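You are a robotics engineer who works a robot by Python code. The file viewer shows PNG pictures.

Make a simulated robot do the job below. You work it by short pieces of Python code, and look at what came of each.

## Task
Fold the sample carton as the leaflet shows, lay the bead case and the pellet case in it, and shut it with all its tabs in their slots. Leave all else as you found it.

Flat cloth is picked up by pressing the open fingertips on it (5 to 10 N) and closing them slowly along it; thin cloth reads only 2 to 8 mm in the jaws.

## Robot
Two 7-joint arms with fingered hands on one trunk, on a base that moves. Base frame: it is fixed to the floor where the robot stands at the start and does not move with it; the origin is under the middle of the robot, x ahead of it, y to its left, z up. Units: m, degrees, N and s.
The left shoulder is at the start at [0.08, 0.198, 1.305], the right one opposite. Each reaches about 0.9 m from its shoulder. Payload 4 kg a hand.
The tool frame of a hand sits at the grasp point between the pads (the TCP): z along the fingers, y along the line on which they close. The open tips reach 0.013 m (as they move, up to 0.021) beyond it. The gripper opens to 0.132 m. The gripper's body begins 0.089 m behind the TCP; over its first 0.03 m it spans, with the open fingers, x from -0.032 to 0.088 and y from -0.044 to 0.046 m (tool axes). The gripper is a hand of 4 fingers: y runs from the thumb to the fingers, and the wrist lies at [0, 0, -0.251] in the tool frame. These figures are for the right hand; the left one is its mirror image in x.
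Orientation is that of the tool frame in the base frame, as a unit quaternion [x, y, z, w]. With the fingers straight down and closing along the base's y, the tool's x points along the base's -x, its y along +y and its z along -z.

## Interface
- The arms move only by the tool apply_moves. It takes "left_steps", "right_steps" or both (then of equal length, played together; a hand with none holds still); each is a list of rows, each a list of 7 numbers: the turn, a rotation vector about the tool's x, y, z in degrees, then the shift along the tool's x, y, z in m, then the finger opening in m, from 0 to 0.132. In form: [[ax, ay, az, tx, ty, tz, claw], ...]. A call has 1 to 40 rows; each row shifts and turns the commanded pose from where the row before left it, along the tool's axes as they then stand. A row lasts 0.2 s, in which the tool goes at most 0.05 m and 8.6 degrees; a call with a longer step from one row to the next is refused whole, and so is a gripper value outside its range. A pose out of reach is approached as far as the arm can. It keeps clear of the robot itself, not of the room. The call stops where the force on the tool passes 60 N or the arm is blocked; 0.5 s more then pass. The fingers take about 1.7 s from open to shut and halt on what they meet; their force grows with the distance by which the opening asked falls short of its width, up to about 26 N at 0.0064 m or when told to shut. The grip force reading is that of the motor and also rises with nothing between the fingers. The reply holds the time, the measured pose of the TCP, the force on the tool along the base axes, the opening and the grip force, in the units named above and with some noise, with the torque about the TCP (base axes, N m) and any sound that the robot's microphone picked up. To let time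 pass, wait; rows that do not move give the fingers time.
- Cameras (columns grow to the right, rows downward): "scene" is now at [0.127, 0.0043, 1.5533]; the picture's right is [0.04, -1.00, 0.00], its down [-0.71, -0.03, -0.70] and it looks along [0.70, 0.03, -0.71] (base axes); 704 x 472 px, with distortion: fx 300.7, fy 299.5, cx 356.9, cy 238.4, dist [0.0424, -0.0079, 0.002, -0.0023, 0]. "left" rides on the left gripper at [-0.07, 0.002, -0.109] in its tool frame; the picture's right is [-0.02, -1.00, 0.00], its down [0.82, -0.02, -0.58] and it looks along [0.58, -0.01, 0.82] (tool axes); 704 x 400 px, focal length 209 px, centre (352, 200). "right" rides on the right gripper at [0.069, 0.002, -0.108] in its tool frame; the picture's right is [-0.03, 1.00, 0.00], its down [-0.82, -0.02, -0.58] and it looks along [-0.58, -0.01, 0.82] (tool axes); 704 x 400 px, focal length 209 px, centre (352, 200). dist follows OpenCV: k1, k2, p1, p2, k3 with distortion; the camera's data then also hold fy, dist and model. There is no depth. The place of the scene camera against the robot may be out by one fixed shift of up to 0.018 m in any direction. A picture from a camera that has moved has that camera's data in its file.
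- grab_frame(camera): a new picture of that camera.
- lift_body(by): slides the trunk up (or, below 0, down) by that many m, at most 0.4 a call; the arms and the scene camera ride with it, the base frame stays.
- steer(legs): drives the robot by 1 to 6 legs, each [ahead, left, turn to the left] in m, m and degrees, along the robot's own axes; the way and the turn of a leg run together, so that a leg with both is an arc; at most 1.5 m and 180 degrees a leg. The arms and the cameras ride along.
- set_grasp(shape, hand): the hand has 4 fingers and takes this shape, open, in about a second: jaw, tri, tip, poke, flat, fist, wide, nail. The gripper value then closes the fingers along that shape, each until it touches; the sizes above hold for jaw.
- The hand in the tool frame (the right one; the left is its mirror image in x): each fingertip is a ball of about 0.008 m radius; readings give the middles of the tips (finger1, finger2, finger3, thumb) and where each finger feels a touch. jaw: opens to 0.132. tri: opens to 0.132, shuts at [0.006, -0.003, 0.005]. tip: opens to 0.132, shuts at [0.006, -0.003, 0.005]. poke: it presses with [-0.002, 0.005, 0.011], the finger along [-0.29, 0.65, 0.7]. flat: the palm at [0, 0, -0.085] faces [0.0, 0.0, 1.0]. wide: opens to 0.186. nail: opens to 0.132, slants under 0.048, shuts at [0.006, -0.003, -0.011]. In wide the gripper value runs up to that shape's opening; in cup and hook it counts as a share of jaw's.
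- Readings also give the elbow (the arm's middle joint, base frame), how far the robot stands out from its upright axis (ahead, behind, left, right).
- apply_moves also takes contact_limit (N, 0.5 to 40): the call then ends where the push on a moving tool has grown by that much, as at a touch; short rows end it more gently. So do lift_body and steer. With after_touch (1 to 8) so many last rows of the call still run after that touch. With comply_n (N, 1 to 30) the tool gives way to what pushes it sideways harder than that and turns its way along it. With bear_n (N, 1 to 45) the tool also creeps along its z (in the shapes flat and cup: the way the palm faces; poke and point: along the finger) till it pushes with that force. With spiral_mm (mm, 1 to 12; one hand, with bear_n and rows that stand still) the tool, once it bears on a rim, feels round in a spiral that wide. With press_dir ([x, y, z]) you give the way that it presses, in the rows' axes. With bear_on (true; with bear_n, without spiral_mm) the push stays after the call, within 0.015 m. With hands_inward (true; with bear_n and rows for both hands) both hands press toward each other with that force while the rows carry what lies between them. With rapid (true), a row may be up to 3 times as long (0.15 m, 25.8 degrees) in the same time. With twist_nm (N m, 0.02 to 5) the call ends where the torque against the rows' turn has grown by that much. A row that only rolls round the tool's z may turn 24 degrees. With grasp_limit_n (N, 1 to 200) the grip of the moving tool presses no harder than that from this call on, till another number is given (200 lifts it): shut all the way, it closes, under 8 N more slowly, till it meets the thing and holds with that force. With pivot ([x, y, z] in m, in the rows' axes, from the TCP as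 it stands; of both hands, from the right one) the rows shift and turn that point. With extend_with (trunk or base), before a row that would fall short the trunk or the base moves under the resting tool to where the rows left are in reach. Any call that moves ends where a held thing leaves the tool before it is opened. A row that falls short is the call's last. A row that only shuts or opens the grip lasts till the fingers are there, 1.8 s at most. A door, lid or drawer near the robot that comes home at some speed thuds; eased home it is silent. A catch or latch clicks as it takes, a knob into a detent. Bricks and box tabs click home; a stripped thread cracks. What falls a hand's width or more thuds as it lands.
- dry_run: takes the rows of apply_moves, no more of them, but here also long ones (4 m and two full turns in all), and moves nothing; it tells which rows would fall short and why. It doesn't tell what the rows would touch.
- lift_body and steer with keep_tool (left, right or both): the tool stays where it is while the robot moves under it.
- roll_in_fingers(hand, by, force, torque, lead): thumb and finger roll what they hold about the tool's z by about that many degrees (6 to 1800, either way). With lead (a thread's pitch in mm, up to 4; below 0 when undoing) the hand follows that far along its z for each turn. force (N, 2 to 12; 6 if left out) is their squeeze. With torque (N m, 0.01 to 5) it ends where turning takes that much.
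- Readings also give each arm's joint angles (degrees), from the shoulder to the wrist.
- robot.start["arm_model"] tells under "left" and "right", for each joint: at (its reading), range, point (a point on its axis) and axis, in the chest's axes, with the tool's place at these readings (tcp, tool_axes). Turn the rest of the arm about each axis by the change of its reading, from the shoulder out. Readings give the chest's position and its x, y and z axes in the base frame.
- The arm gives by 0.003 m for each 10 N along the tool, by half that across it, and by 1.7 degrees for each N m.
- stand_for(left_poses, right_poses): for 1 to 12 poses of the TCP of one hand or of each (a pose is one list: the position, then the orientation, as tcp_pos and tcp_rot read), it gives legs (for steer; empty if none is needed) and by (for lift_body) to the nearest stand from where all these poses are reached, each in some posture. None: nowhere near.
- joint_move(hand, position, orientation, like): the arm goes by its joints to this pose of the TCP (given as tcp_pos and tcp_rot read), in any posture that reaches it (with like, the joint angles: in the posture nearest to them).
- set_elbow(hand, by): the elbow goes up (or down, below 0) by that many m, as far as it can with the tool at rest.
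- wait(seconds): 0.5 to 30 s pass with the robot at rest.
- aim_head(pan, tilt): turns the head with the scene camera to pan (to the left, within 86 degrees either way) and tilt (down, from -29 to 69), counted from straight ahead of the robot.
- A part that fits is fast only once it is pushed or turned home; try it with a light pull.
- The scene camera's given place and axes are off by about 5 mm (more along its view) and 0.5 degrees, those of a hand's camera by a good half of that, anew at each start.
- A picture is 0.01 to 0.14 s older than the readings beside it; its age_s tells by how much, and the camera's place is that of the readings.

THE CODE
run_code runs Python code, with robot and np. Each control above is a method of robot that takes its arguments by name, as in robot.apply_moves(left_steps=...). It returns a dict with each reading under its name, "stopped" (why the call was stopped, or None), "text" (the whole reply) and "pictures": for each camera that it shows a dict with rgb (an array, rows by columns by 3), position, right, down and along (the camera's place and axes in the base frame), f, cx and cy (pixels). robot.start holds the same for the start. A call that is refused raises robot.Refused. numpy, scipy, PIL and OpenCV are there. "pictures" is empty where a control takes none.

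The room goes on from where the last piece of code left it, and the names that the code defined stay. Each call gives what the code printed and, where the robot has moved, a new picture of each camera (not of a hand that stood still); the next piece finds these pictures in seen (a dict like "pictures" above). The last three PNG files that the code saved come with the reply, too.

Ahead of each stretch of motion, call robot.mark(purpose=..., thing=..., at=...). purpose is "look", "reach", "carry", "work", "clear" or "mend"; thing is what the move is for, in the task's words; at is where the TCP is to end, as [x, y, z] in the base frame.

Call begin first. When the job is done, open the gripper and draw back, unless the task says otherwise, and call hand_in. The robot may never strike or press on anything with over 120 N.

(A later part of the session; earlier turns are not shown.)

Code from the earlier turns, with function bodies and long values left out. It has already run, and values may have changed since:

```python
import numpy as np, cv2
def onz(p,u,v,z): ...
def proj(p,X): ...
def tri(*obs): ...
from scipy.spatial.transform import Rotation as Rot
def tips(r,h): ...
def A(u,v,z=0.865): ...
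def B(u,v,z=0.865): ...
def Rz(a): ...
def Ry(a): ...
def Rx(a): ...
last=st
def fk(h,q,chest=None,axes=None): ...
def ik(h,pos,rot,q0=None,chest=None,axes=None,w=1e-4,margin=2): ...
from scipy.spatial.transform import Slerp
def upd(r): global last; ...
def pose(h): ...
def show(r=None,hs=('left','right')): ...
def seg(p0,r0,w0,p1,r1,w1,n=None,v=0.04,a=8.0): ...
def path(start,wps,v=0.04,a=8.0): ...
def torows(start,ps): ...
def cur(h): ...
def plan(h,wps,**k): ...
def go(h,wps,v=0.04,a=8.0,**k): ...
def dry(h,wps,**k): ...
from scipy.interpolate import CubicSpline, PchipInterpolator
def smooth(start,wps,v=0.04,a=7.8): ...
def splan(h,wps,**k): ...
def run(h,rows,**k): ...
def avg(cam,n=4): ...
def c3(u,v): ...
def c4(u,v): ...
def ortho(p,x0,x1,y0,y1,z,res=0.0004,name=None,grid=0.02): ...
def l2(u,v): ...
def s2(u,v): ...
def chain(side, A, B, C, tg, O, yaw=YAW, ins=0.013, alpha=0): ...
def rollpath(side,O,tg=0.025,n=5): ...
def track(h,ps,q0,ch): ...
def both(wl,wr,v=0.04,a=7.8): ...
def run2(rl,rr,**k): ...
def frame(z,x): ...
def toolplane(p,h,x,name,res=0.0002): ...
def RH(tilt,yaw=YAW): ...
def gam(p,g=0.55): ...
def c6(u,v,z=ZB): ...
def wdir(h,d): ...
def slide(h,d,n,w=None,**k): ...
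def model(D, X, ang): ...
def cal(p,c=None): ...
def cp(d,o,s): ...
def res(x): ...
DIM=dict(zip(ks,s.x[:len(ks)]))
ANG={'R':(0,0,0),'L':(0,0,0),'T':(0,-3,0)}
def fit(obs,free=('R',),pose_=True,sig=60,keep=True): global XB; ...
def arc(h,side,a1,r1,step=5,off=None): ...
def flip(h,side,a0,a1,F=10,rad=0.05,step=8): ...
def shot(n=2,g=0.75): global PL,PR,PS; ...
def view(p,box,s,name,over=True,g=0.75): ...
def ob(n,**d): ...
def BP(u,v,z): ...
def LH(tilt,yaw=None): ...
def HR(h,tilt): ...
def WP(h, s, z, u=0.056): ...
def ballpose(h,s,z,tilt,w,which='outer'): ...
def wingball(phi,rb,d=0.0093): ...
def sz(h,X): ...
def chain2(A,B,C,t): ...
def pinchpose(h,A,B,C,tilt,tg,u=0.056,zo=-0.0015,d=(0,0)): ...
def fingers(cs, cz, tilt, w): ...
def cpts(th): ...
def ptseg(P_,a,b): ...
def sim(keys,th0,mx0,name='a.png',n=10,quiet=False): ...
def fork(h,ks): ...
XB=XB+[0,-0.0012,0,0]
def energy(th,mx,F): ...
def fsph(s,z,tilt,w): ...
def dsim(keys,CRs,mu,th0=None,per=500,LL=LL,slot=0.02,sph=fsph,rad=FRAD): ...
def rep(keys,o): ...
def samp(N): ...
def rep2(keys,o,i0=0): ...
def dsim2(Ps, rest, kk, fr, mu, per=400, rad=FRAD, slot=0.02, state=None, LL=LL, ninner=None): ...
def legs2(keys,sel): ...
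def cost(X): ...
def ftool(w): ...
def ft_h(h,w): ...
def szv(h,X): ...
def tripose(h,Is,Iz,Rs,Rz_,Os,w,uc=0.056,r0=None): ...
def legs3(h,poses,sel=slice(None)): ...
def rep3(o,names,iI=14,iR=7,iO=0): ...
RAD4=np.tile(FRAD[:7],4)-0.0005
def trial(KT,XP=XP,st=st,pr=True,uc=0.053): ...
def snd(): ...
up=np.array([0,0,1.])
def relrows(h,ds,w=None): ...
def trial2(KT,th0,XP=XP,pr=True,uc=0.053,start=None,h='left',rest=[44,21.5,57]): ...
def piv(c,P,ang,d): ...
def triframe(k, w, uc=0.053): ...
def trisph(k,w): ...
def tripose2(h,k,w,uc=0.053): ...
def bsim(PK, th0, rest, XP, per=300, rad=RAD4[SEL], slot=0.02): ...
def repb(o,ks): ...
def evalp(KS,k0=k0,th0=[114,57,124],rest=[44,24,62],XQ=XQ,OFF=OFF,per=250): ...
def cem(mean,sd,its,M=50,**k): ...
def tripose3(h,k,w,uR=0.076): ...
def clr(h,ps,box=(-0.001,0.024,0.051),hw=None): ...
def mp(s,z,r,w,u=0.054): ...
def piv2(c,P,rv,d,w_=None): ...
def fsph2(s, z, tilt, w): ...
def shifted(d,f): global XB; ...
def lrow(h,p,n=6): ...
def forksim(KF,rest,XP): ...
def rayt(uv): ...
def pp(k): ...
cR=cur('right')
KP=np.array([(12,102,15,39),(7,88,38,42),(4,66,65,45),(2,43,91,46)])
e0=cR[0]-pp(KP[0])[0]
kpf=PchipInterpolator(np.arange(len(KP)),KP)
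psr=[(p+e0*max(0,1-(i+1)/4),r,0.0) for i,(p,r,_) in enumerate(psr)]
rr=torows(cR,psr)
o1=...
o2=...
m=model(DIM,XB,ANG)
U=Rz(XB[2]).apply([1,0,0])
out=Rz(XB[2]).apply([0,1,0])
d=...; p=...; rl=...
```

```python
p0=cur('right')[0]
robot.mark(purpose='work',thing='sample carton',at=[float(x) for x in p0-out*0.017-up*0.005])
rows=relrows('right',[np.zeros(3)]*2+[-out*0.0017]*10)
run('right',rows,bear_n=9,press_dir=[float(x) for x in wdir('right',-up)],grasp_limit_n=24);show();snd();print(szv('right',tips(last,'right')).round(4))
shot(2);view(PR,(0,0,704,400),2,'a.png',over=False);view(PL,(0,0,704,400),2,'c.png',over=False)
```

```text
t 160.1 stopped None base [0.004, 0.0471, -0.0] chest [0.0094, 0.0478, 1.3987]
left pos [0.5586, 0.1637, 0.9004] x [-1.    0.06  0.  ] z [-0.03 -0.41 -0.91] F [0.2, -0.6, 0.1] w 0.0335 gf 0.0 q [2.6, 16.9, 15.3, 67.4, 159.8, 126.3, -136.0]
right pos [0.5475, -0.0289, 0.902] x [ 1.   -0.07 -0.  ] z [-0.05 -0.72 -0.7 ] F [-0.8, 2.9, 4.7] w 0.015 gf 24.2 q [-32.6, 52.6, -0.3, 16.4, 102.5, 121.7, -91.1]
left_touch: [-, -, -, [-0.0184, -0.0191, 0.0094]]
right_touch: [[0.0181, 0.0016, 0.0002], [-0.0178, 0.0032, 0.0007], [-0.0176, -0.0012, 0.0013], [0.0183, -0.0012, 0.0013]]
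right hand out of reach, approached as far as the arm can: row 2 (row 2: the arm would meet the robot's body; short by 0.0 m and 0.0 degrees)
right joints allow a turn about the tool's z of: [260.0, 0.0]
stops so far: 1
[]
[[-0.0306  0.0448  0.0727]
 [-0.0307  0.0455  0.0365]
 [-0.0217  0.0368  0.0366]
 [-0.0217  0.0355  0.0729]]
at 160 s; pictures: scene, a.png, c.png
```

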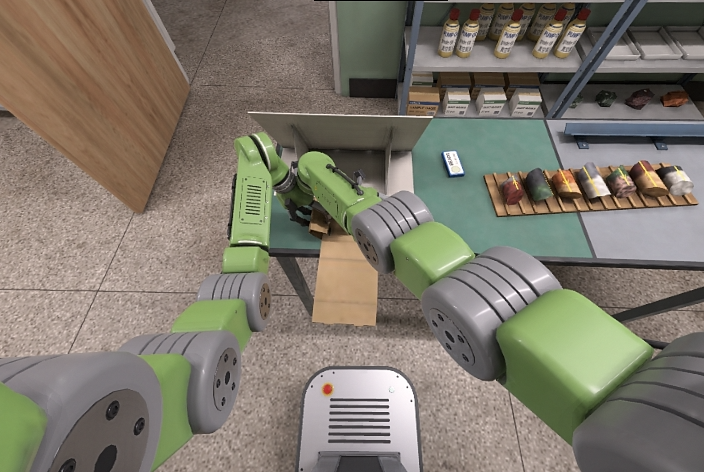

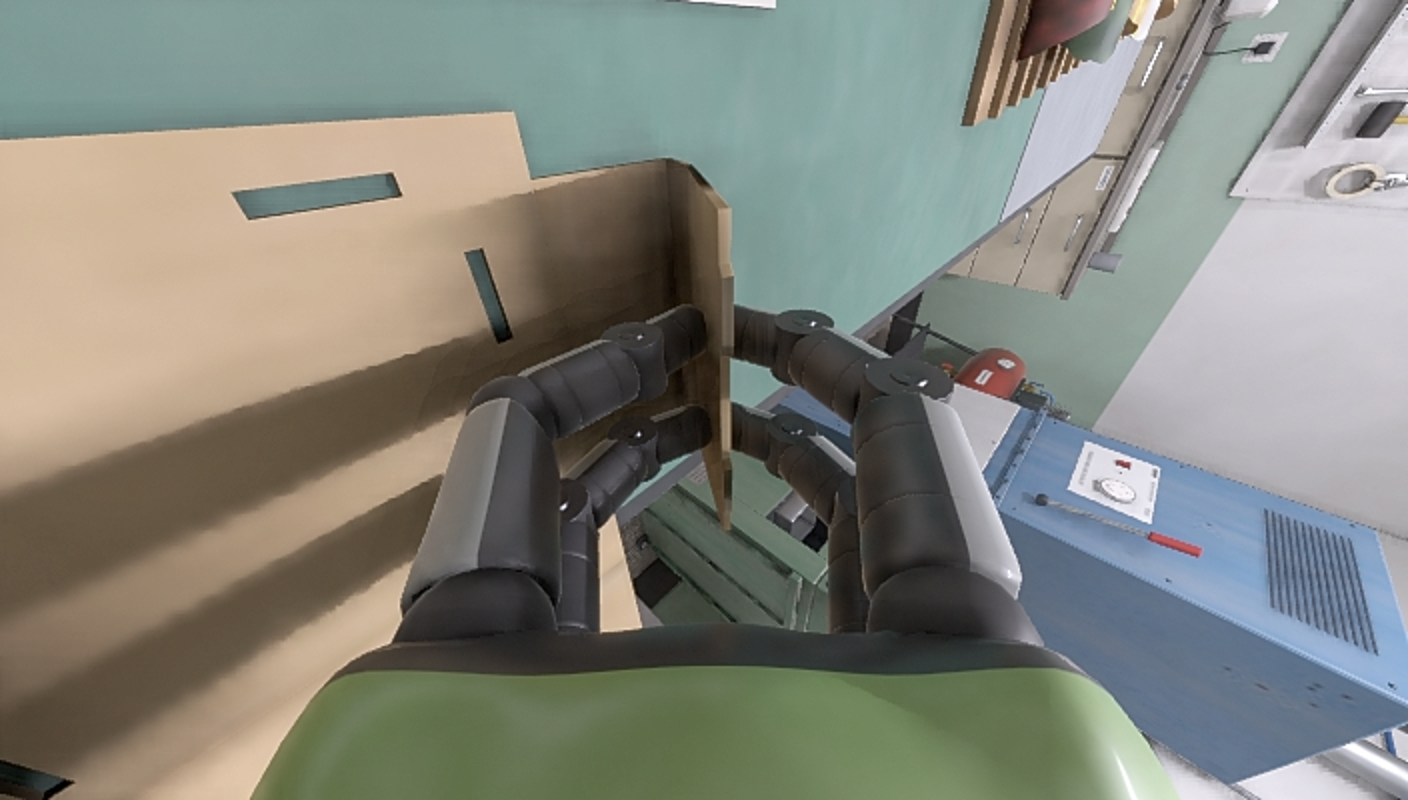

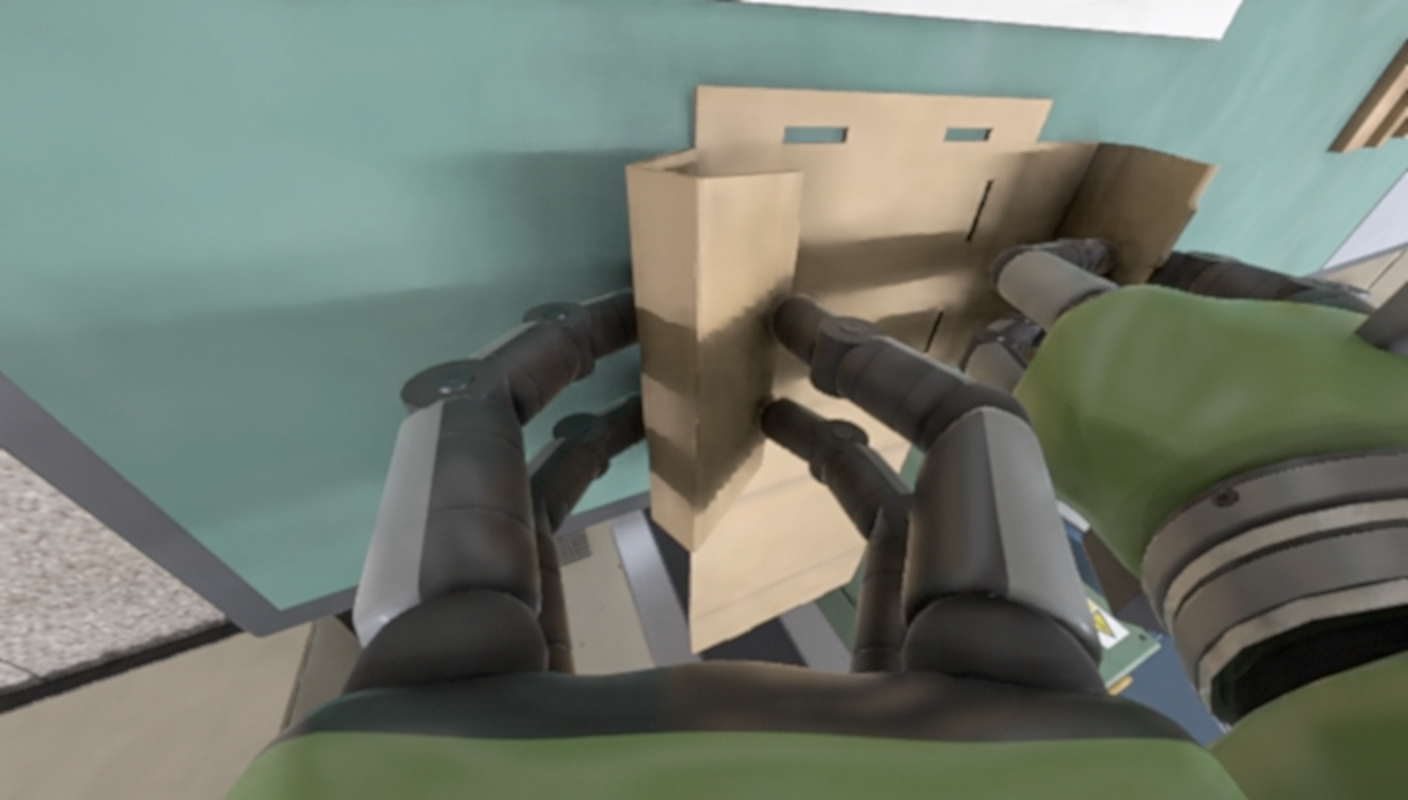

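```python
a2=np.radians(np.linspace(102,46,10));arc=np.c_[-0.0202*np.cos(a2),0.0202*np.sin(a2)];dd=np.diff(arc,axis=0)
ds=[-up*0.0015,-up*0.0015]+[out*d[0]+up*d[1] for d in dd]
rows=relrows('right',ds);d=robot.dry_run(right_steps=rows)['text'];print(d[:400])
if d.startswith('every'):
    robot.mark(purpose='work',thing='sample carton',at=[float(x) for x in cur('right')[0]+sum(ds)])
    run('right',rows);show();snd();print(szv('right',tips(last,'right')).round(4))
    shot(2);view(PR,(0,0,704,400),2,'a.png',over=False);view(PL,(0,0,704,400),2,'c.png',over=False)
```

```text
every row is in reach
right fingertips at the last pose, as now bent (base frame): [[0.56, -0.057, 0.895], [0.525, -0.055, 0.896], [0.525, -0.045, 0.888], [0.561, -0.048, 0.886]]
t 162.6 stopped None base [0.004, 0.0471, -0.0] chest [0.0092, 0.0475, 1.3982]
left pos [0.5586, 0.1635, 0.9005] x [-1.    0.06  0.  ] z [-0.03 -0.41 -0.91] F [0.2, -0.6, 0.6] w 0.0333 gf 0.1 q [2.6, 17.0, 15.4, 67.4, 159.8, 126.4, -136.1]
right pos [0.5443, -0.0479, 0.8965] x [ 1.   -0.07 -0.  ] z [-0.05 -0.72 -0.7 ] F [0.5, 4.6, 5.3] w 0.015 gf 24.4 q [-31.1, 42.0, 11.3, 18.8, 99.7, 124.7, -96.0]
left_touch: [-, -, [0.0179, -0.0239, 0.0138], [-0.0187, -0.0204, 0.0109]]
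right_touch: [[0.0182, 0.0018, 0.0], [-0.0177, 0.0019, -0.0008], [-0.0182, -0.0011, -0.0004], [0.0183, -0.0014, 0.001]]
right joints allow a turn about the tool's z of: [270.0, -80.0]
stops so far: 1
[]
[[-0.0489  0.0394  0.0703]
 [-0.0488  0.0395  0.0346]
 [-0.04    0.0307  0.0344]
 [-0.0409  0.03    0.0708]]
at 163 s; pictures: scene, right, a.png, c.png
```

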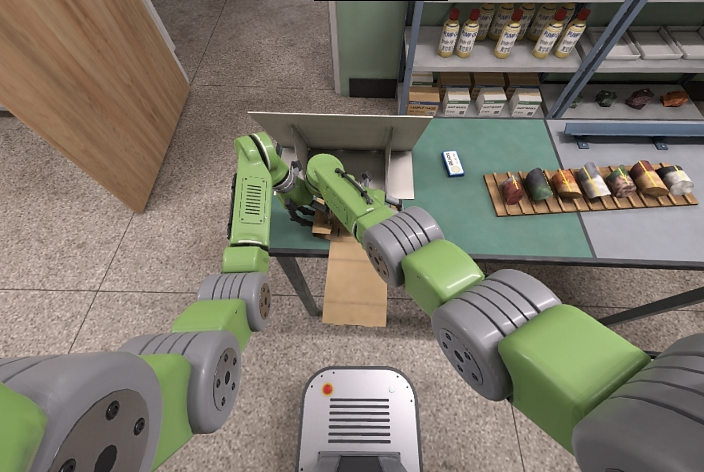

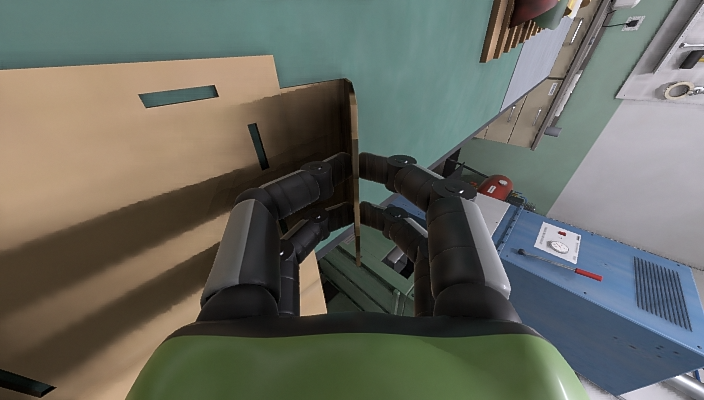

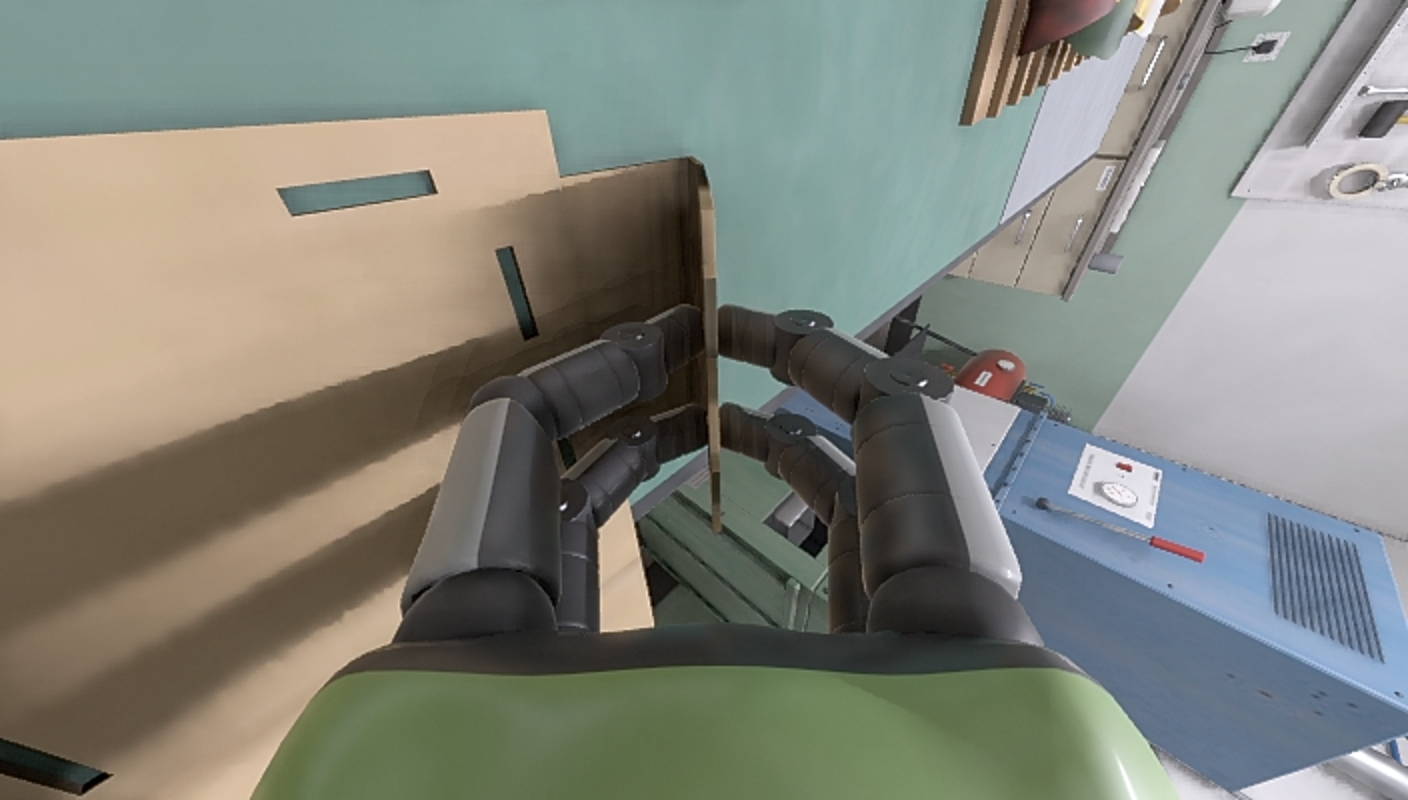

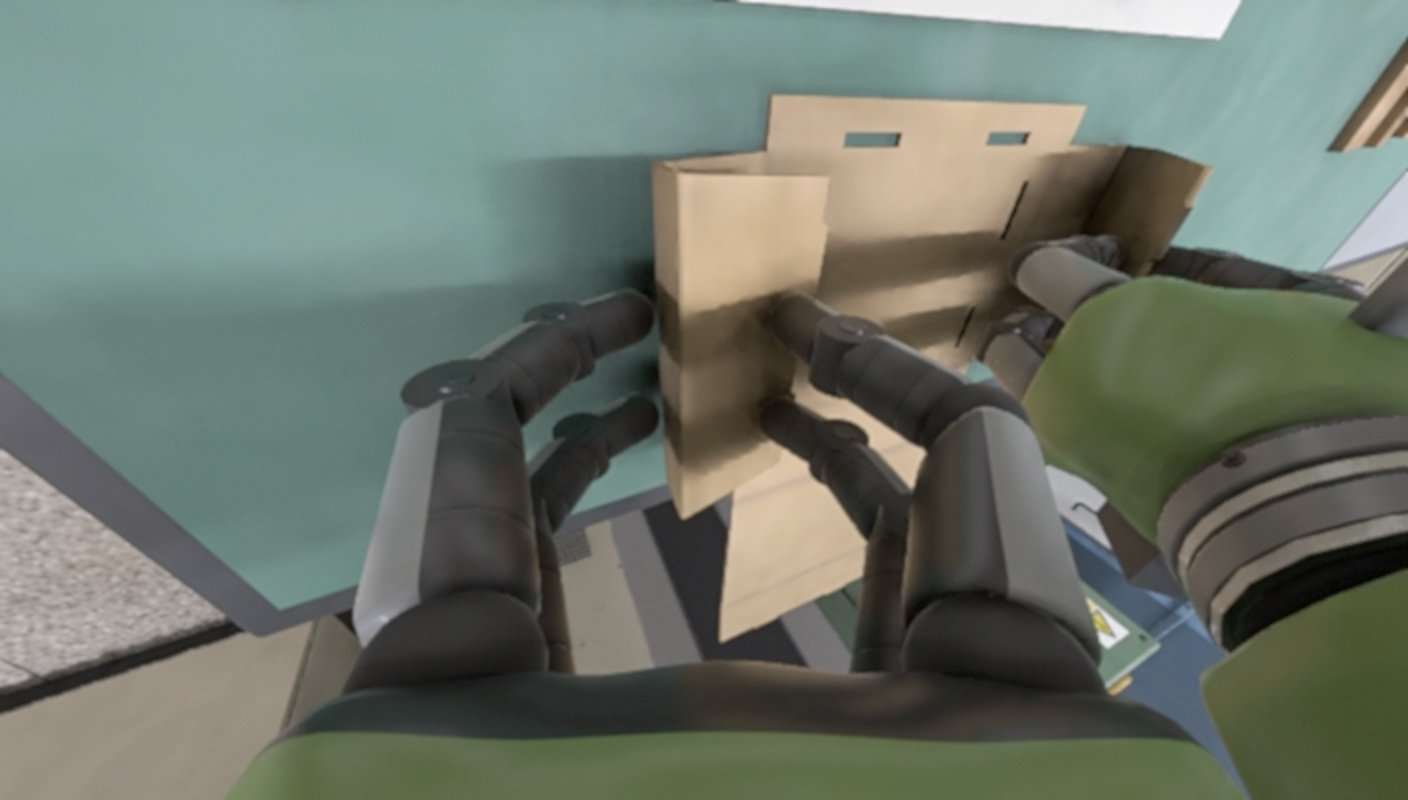

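```python
o1=ob('a',bFR=(545,110),RAf=(560,176),RBf=(690,157),RCf=(702,165),RDf=(707,208),RDn=(717,532),RS3=(504,248),RS2=(531,338),RF1=(283,201),RF0=(433,182))
o2=ob('c',bFL=(771,95),bFR=(1085,106),RAf=(1070,145),RBf=(1126,146),RDf=(1208,167),LF0=(845,139),LF1=(901,139),LAf=(767,152),LBf=(653,164),LCf=(679,172),LDf=(828,177),LCn=(683,519),LT3=(828,226),RS3=(1026,182),RS2=(1004,238))
ANG['R']=(0,125,10);ANG['L']=(40,70,85);XB[1]-=0.028;fit([o1,o2],free=('R','L'));U=Rz(XB[2]).apply([1,0,0]);out=Rz(XB[2]).apply([0,1,0])
m=model(DIM,XB,ANG);print({k:sz('right',m[k]).round(4) for k in ['RBf','RCf','RT3']},szv('right',tips(last,'right')).round(4))
print({k:sz('left',m[k]).round(4) for k in ['LBf','LCf','LT3']},szv('left',tips(last,'left')).round(4))
view(PL,(280,20,704,330),3,'c.png')
```

```text
pose [ 0.492  -0.0275 -2.9441  0.8622] {'R': array([ -1.5, 122.6,  14.1]), 'L': array([ 23.3,  63.1, 102.7])} rms 0.81
{'RBf': array([-0.0487, -0.0006,  0.1126]), 'RCf': array([-0.0382,  0.0167,  0.1126]), 'RT3': array([-0.0032,  0.0516,  0.0965])} [[-0.0224  0.0394  0.0712]
 [-0.0221  0.0395  0.0355]
 [-0.0133  0.0307  0.0354]
 [-0.0143  0.03    0.0718]]
{'LBf': array([-0.0447,  0.02  ,  0.1126]), 'LCf': array([-0.046 ,  0.0402,  0.1126]), 'LT3': array([0.0028, 0.0323, 0.0965])} [[-0.0562  0.0246  0.0745]
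 [-0.0567  0.0243  0.0387]
 [-0.0113  0.0444  0.0382]
 [-0.0123  0.0449  0.076 ]]
at 163 s; pictures: c.png
```

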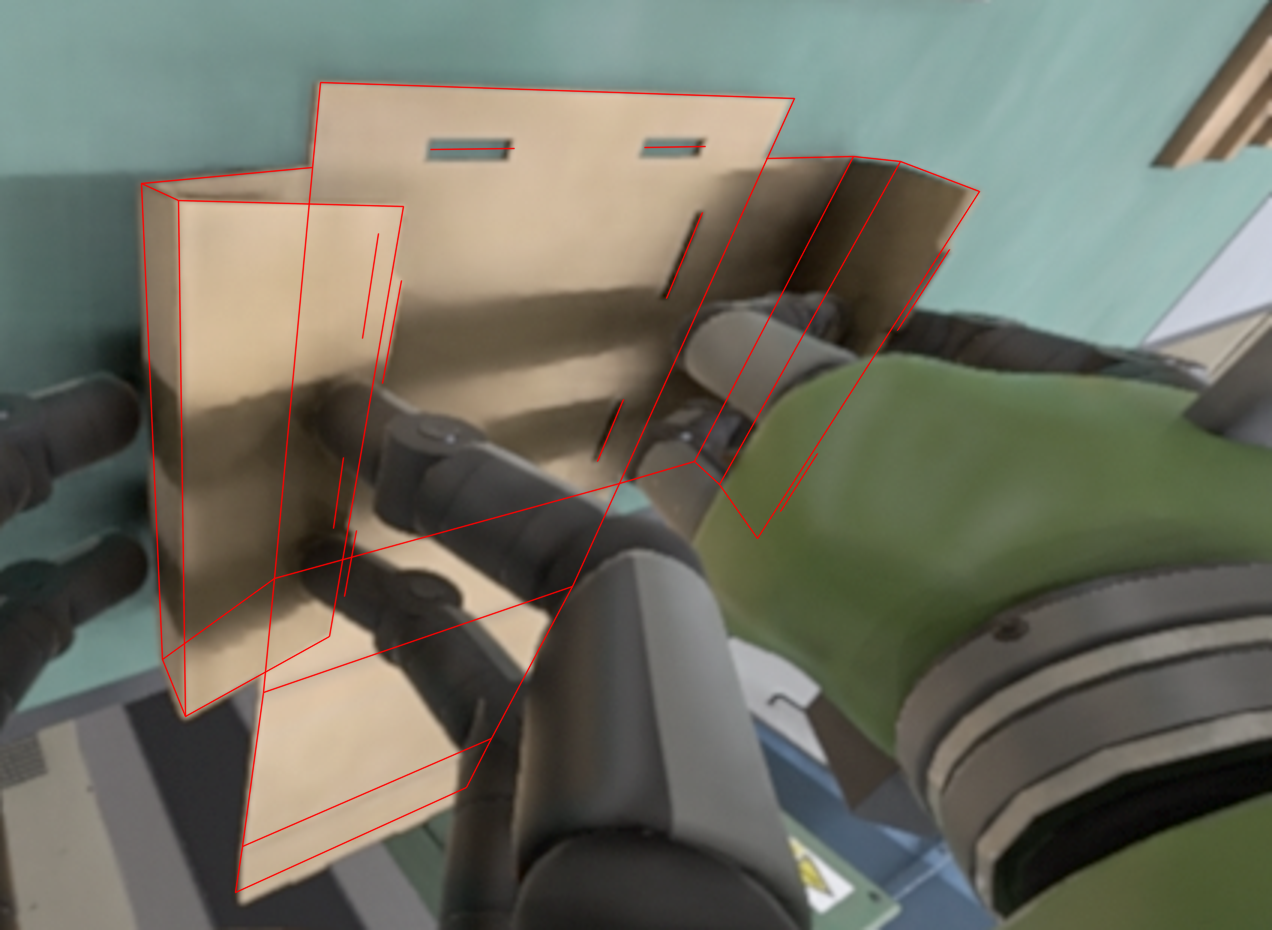

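```python
w=0.0365
cL=cur('left');T3=tripose3('left',np.array([0.047,0.029,0.0373,0.062,10]),w);T4=tripose3('left',np.array([0.045,0.029,0.0385,0.055,12]),w)
def ipose(h,s,z,r,u=0.036): return (WP(h,s,z,u)-r.apply(ft_h(h,w)[14]),r,w)
def blend(r0,r1,f): return Slerp([0,1],Rot.concatenate([r0,r1]))(f)
PPl=[(cL[0],cL[1],0.033),ipose('left',-0.006,0.054,LH(-20)),ipose('left',0.013,0.060,LH(-16)),ipose('left',0.033,0.055,LH(-11)),ipose('left',0.046,0.044,blend(LH(-5),T3[1],0.2),0.034),ipose('left',0.050,0.034,blend(LH(0),T3[1],0.5),0.031),ipose('left',0.049,0.030,blend(LH(12),T3[1],0.78),0.027),T3,T4]
XL=np.array([[kA,kB,kC,0.01,0.03,0.03,mu] for kA in(0.015,0.035) for kB,kC in((0.07,0.04),(0.11,0.035)) for mu in(0.2,0.45)])
def gsim(h,PP,th0,rest,XP,per=400,hf0=0.5):
    st=(np.tile(np.radians(th0),(len(XP),1)),XP[:,3:6]*hf0)
    o=dsim2(legs3(h,PP),rest,XP[:,:3],XP[:,3:6],XP[:,6],rad=RAD4,state=st,per=per)
    rep3(o,[(szv(h,p[0]+p[1].apply(ft_h(h,p[2])[[14,7,0]]))[:,:2]*1e3).round(0).astype(int).ravel().tolist() for p in PP[1:]]);return o
o=gsim('left',PPl,[23,63,103],[30,46,66],XL)
```

```text
[-6, 54, -55, 36, -55, 36] A  23.. 26 B  56.. 61 C  88.. 93 t  42.. 42 tip   2..  3  46.. 46 FI   0..  0 FR   0..  0 FO   0..  0 oth   0..  0
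[13, 60, -37, 46, -37, 46] A  49.. 51 B  54.. 61 C  77.. 84 t  36.. 37 tip  24.. 25  49.. 49 FI   0..  0 FR   1..  2 FO   1..  2 oth   0..  0
[33, 55, -19, 45, -19, 45] A  78.. 78 B  52.. 57 C  76.. 82 t  28.. 30 tip  45.. 47  36.. 37 FI   0..  0 FR   0..  0 FO   0..  0 oth   0..  0
[46, 44, -1, 48, -6, 45] A 100..100 B  52.. 57 C  77.. 83 t  21.. 23 tip  55.. 56  16.. 17 FI   2..  2 FR   1..  3 FO   0..  0 oth   0..  0
[50, 34, 16, 52, 2, 45] A 114..114 B  52.. 56 C  88.. 94 t  16.. 17 tip  48.. 50  -0..  0 FI   3..  4 FR   3..  5 FO   0..  0 oth   0..  0
[49, 30, 29, 58, 8, 51] A 108..110 B  54.. 59 C  88.. 94 t  23.. 24 tip  46.. 47   3..  3 FI   1..  2 FR   0..  1 FO   0..  1 oth   0..  0
[47, 29, 37, 62, 12, 53] A 109..109 B  56.. 60 C  92.. 96 t  22.. 24 tip  43.. 43   1..  2 FI   2..  2 FR   0..  0 FO   1..  2 oth   0..  0
[45, 29, 38, 55, 12, 51] A 110..111 B  62.. 63 C  93.. 96 t  19.. 20 tip  39.. 40  -1.. -1 FI   5..  6 FR   9.. 10 FO   4..  8 oth   0..  0
at 163 s; pictures: none, as the robot has not moved
```

```python
PPl[1]=ipose('left',-0.011,0.053,LH(-20));PPl[5]=ipose('left',0.049,0.037,blend(LH(0),T3[1],0.5),0.031)
cR=cur('right');cL=cur('left');PB=WP('right',-0.0487,0.0)
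psr=[piv2(cR,PB,U*a,out*0.002*min(1,a/20)-up*0.003*max(0,(a-33)/22),0.0) for a in np.linspace(0,55,11)[1:]]
print(szv('right',psr[-1][0][None]),psr[-1][1].apply([0,0,1]))
pl=smooth(cL,PPl[1:3],v=0.007,a=3);psl=[cL]*(len(psr)-len(pl))+pl;print(len(pl))
rl,rr=torows(cL,psl),torows(cR,psr);d=robot.dry_run(left_steps=rl,right_steps=rr)['text'];print(d[:300])
if d.startswith('every'):
    robot.mark(purpose='mend',thing='sample carton',at=[float(x) for x in psl[-1][0]])
    run2(rl,rr);show();snd();print(szv('left',tips(last,'left')).round(4),szv('right',tips(last,'right')).round(4))
    shot(2);view(PS,(280,170,440,290),7,'b.png');view(PL,(0,0,704,400),2,'c.png')
```

```text
[[-0.0576  0.0425  0.0533]] [-0.0048  0.1604 -0.987 ]
6
every row is in reach
left fingertips at the last pose, as now bent (base frame): [[0.573, 0.162, 0.906], [0.537, 0.164, 0.906], [0.535, 0.116, 0.919], [0.572, 0.115, 0.919]]
right fingertips at the last pose, as now bent (base frame): [[0.558, -0.098, 0.9], [0.522, -0.096, 0.901], [0.523, -0.083, 0
t 165.7 stopped None base [0.004, 0.0471, -0.0] chest [0.0061, 0.0452, 1.3994]
left pos [0.5524, 0.1413, 0.917] x [-1.    0.05  0.  ] z [-0.01 -0.28 -0.96] F [-0.3, 0.4, 0.0] w 0.0363 gf 0.0 q [-4.1, 15.0, 18.9, 70.5, 149.3, 130.3, -132.1]
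right pos [0.5411, -0.09, 0.906] x [ 1.   -0.07 -0.02] z [-0.01  0.16 -0.99] F [-3.0, -1.9, 9.3] w 0.015 gf 23.8 q [-2.5, 4.3, 37.1, 59.8, 145.0, 126.0, -126.1]
left_touch: [-, -, -, [-0.0188, -0.022, 0.0119]]
right_touch: [[0.0172, 0.0012, 0.0009], [-0.0186, 0.002, -0.0004], [-0.0174, -0.0013, 0.0004], [0.0186, -0.0025, 0.0014]]
left joints allow a turn about the tool's z of: [40.0, -300.0]
right joints allow a turn about the tool's z of: [300.0, -50.0]
stops so far: 1
[]
[[-0.0369  0.0439  0.0699]
 [-0.0371  0.0442  0.0333]
 [ 0.0142  0.0582  0.0344]
 [ 0.0131  0.0578  0.0713]] [[-0.0662  0.0426  0.0705]
 [-0.0659  0.0435  0.0344]
 [-0.0537  0.0457  0.0344]
 [-0.0534  0.0442  0.0709]]
at 166 s; pictures: scene, right, left, b.png, c.png
```

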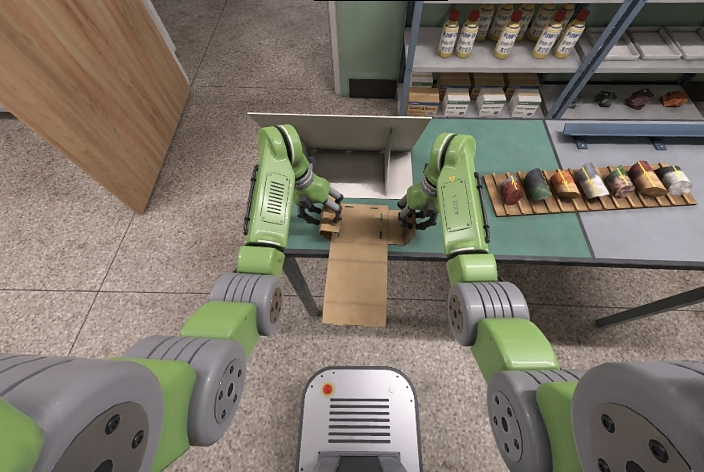

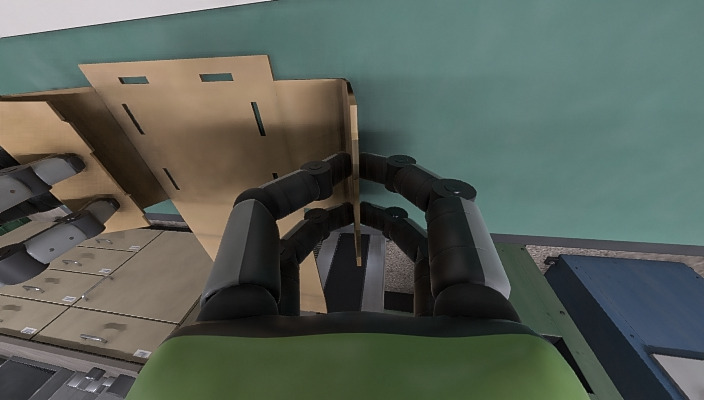

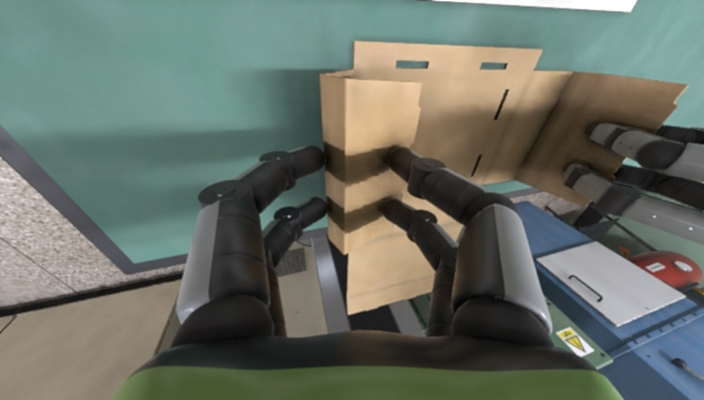

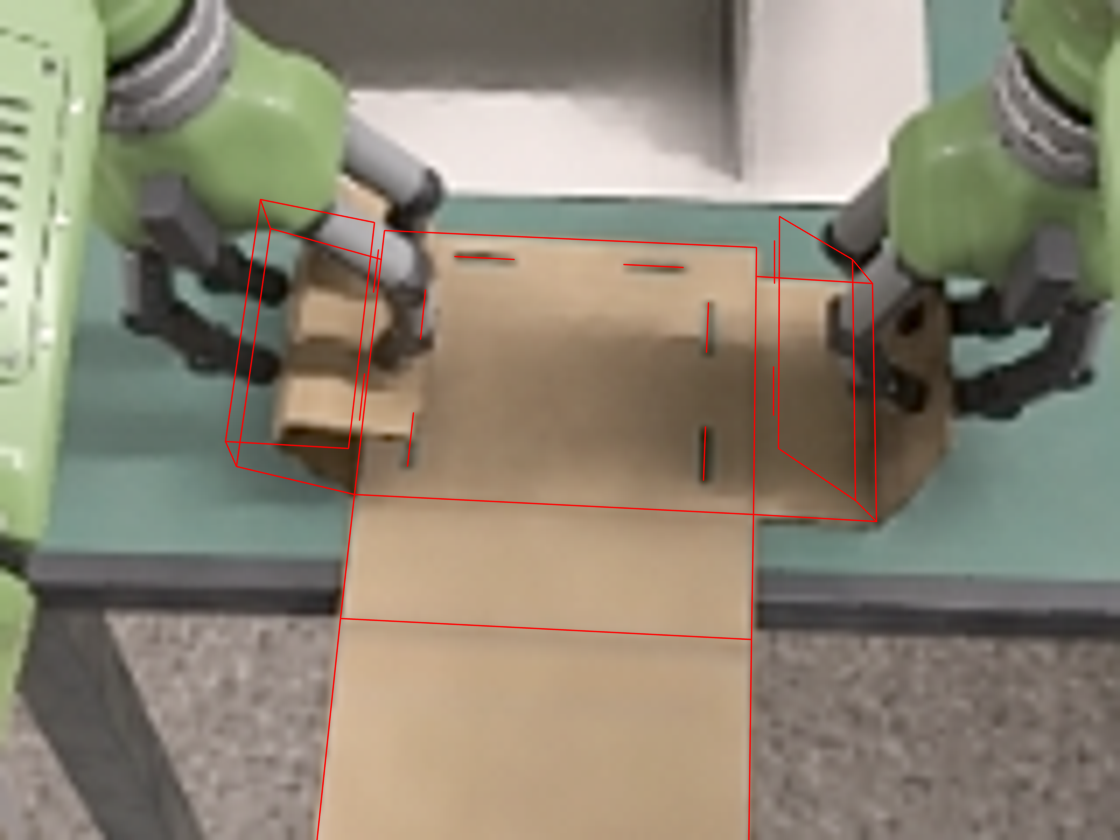

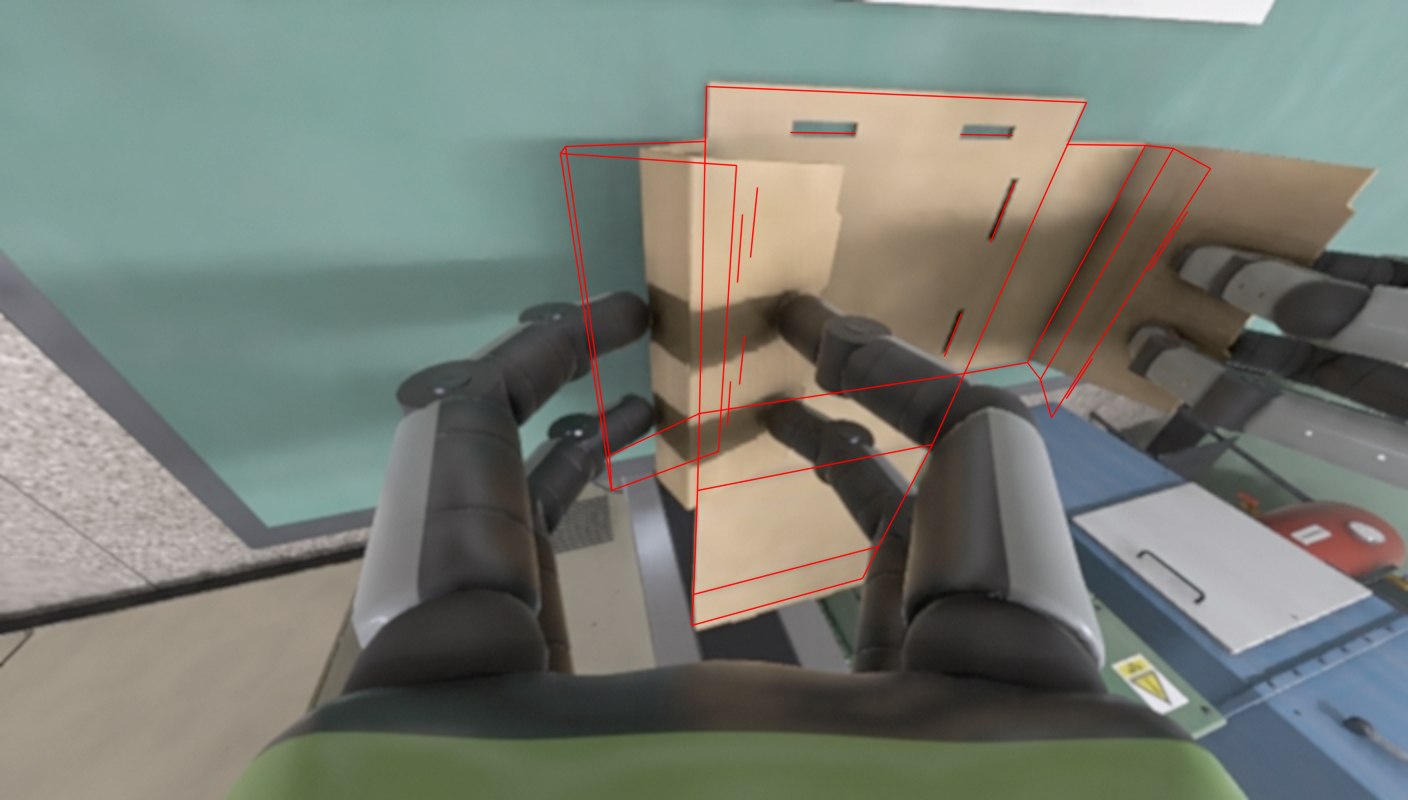

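```python
XB[:3]=[0.4928,-0.0275,-2.9]
rows=splan('left',PPl[3:-1],v=0.008,a=6);n1=len(rows);rows+=torows(PPl[-2],smooth(PPl[-2],[PPl[-1]],v=0.003,a=3));d=robot.dry_run(left_steps=rows)['text'];print(n1,len(rows),d[:300])
if d.startswith('every'):
    robot.mark(purpose='mend',thing='sample carton',at=[float(x) for x in PPl[-1][0]])
    run('left',rows);show();snd();print(szv('left',tips(last,'left')).round(4))
    shot(2);view(PL,(232,60,472,340),4,'b.png',over=False);view(PR,(0,0,704,400),2,'a.png',over=False)
```

```text
13 16 every row is in reach
left fingertips at the last pose, as now bent (base frame): [[0.576, 0.087, 0.917], [0.553, 0.115, 0.913], [0.517, 0.083, 0.89], [0.541, 0.055, 0.895]]
t 169.5 stopped None base [0.004, 0.0471, -0.0] chest [0.0057, 0.0446, 1.4008]
left pos [0.5456, 0.0839, 0.9104] x [-0.61  0.78 -0.11] z [ 0.4   0.19 -0.9 ] F [0.3, -0.4, 4.0] w 0.0364 gf 0.1 q [-30.1, 2.3, 22.4, 80.0, 123.8, 108.1, -147.4]
right pos [0.5412, -0.0905, 0.9058] x [ 1.   -0.07 -0.02] z [-0.01  0.16 -0.99] F [-1.4, -0.4, 8.3] w 0.0151 gf 23.7 q [-2.5, 4.5, 37.0, 59.6, 145.0, 125.9, -126.1]
left_touch: [[-0.0138, 0.0263, 0.0147], [0.0146, 0.0285, 0.0146], -, -]
right_touch: [[0.0188, 0.0013, 0.0], [-0.0188, 0.0024, -0.0003], [-0.0184, -0.0006, 0.0005], [0.019, -0.0015, 0.0012]]
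left joints allow a turn about the tool's z of: [20.0, -320.0]
stops so far: 1
[]
[[0.0408 0.0578 0.0774]
 [0.0117 0.0537 0.0553]
 [0.046  0.03   0.0202]
 [0.0744 0.0352 0.0449]]
at 169 s; pictures: scene, left, b.png, a.png
```

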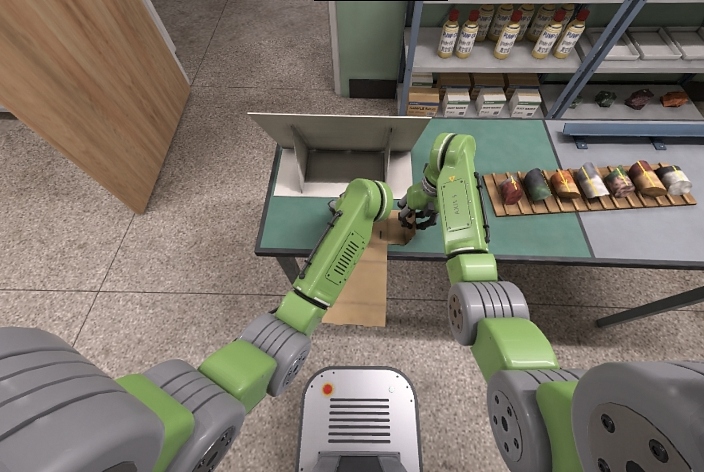

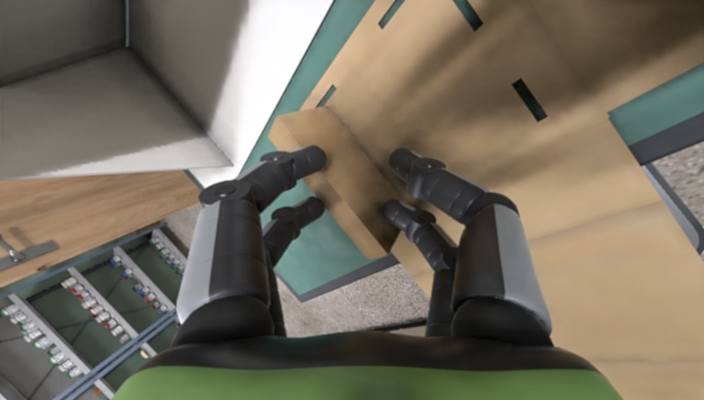

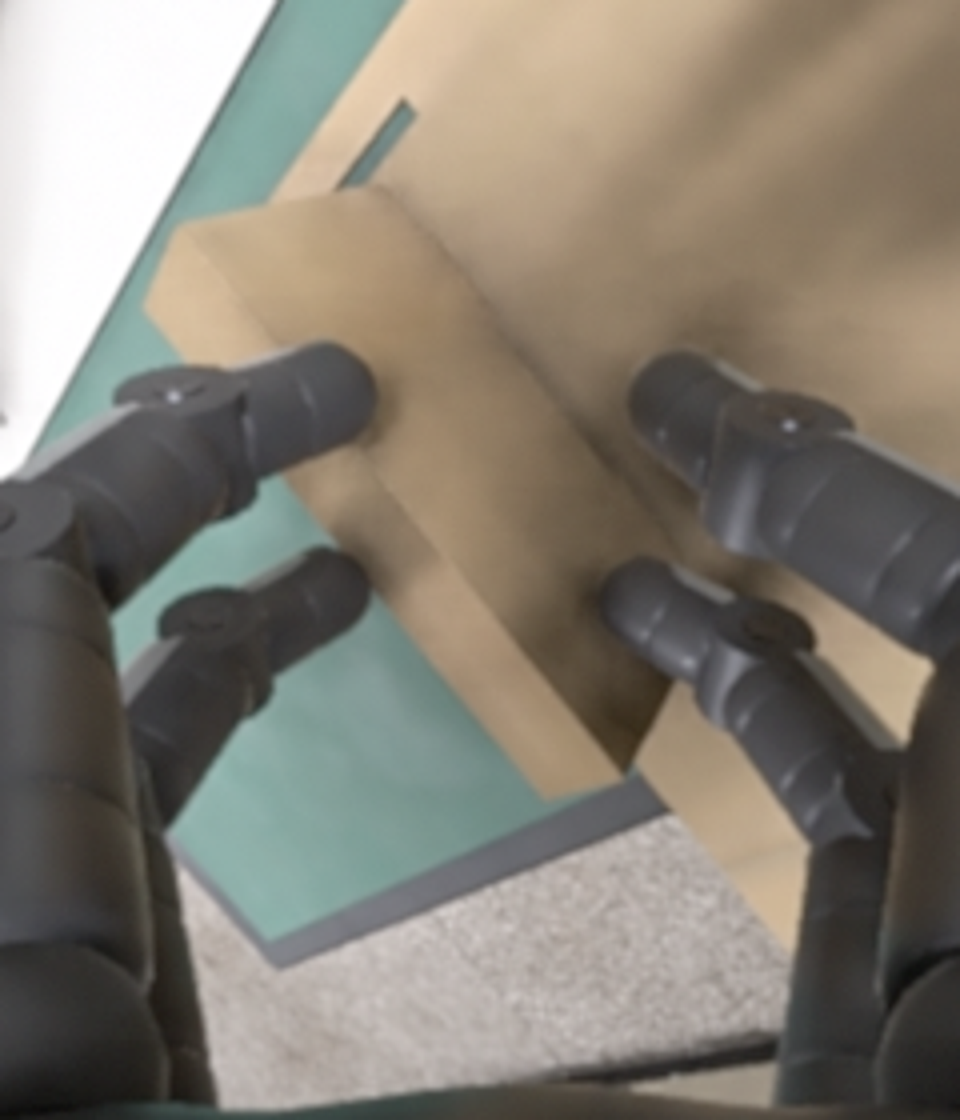

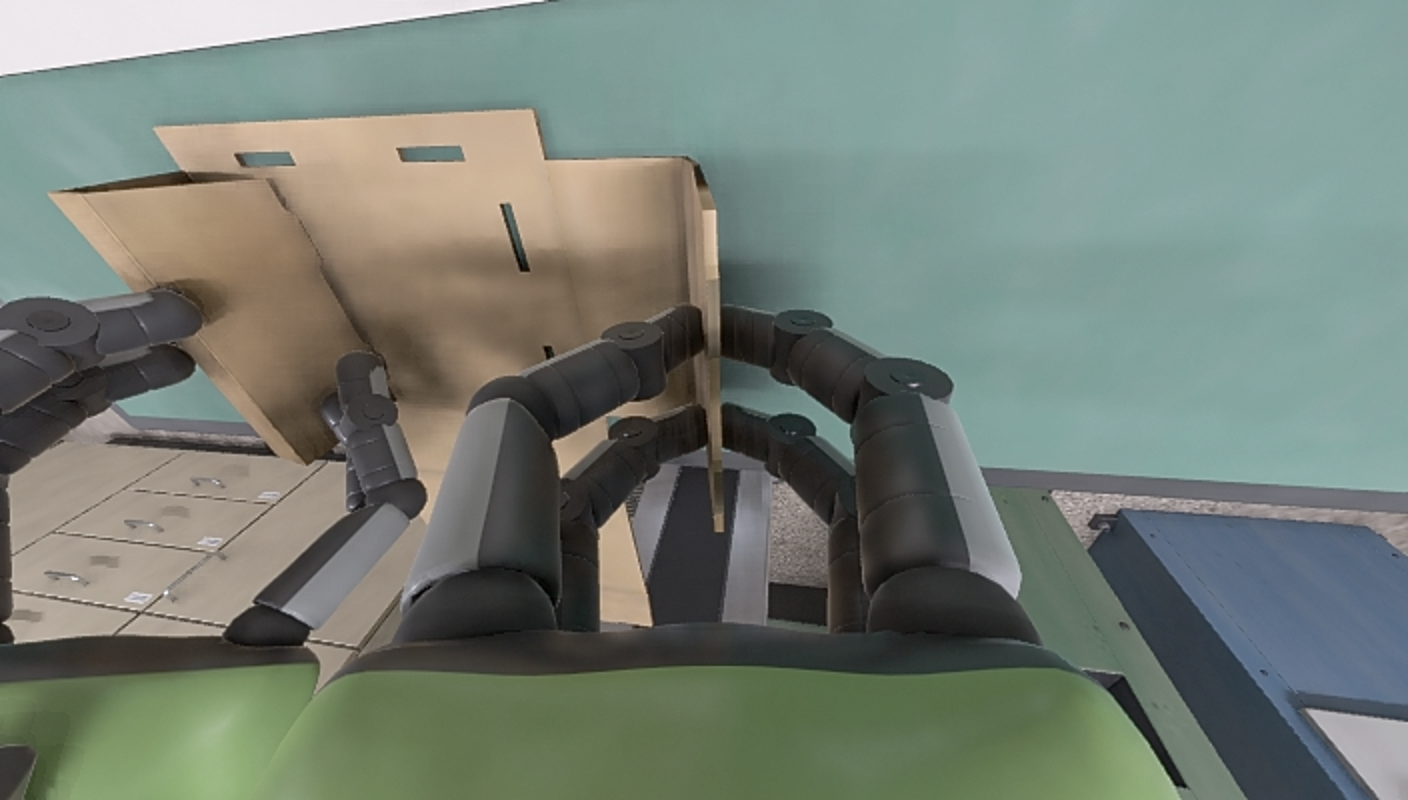

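```python
import inspect, time
shot(3);show()
print(ANG,XB)
print('L tips',szv('left',tips(last,'left')).round(4))
print('R tips',szv('right',tips(last,'right')).round(4))
view(PS,(230,130,470,330),4,'a.png',True)
view(PR,(0,0,704,400),1.6,'b.png',False)
view(PL,(0,0,704,400),1.6,'c.png',False)
```

```text
t 169.5 stopped None base [0.004, 0.0471, -0.0] chest [0.0057, 0.0446, 1.4008]
left pos [0.5456, 0.0839, 0.9104] x [-0.61  0.78 -0.11] z [ 0.4   0.19 -0.9 ] F [0.3, -0.4, 4.0] w 0.0364 gf 0.1 q [-30.1, 2.3, 22.4, 80.0, 123.8, 108.1, -147.4]
right pos [0.5412, -0.0905, 0.9058] x [ 1.   -0.07 -0.02] z [-0.01  0.16 -0.99] F [-1.4, -0.4, 8.3] w 0.0151 gf 23.7 q [-2.5, 4.5, 37.0, 59.6, 145.0, 125.9, -126.1]
left_touch: [[-0.0138, 0.0263, 0.0147], [0.0146, 0.0285, 0.0146], -, -]
right_touch: [[0.0188, 0.0013, 0.0], [-0.0188, 0.0024, -0.0003], [-0.0184, -0.0006, 0.0005], [0.019, -0.0015, 0.0012]]
left joints allow a turn about the tool's z of: [20.0, -320.0]
stops so far: 1
{'R': (np.float64(-1.5369883179519601), np.float64(122.61528339420418), np.float64(14.099275676722677)), 'L': (np.float64(23.32751588242265), np.float64(63.076046387813896), np.float64(102.73728757861944)), 'T': (0, -3, 0)} [ 0.4928 -0.0275 -2.9     0.8622]
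L tips [[0.0408 0.0578 0.0774]
 [0.0117 0.0537 0.0553]
 [0.046  0.03   0.0202]
 [0.0744 0.0352 0.0449]]
R tips [[-0.0668  0.0424  0.0698]
 [-0.0665  0.0433  0.0337]
 [-0.0543  0.0455  0.0337]
 [-0.0537  0.0441  0.071 ]]
at 169 s; pictures: a.png, b.png, c.png
```

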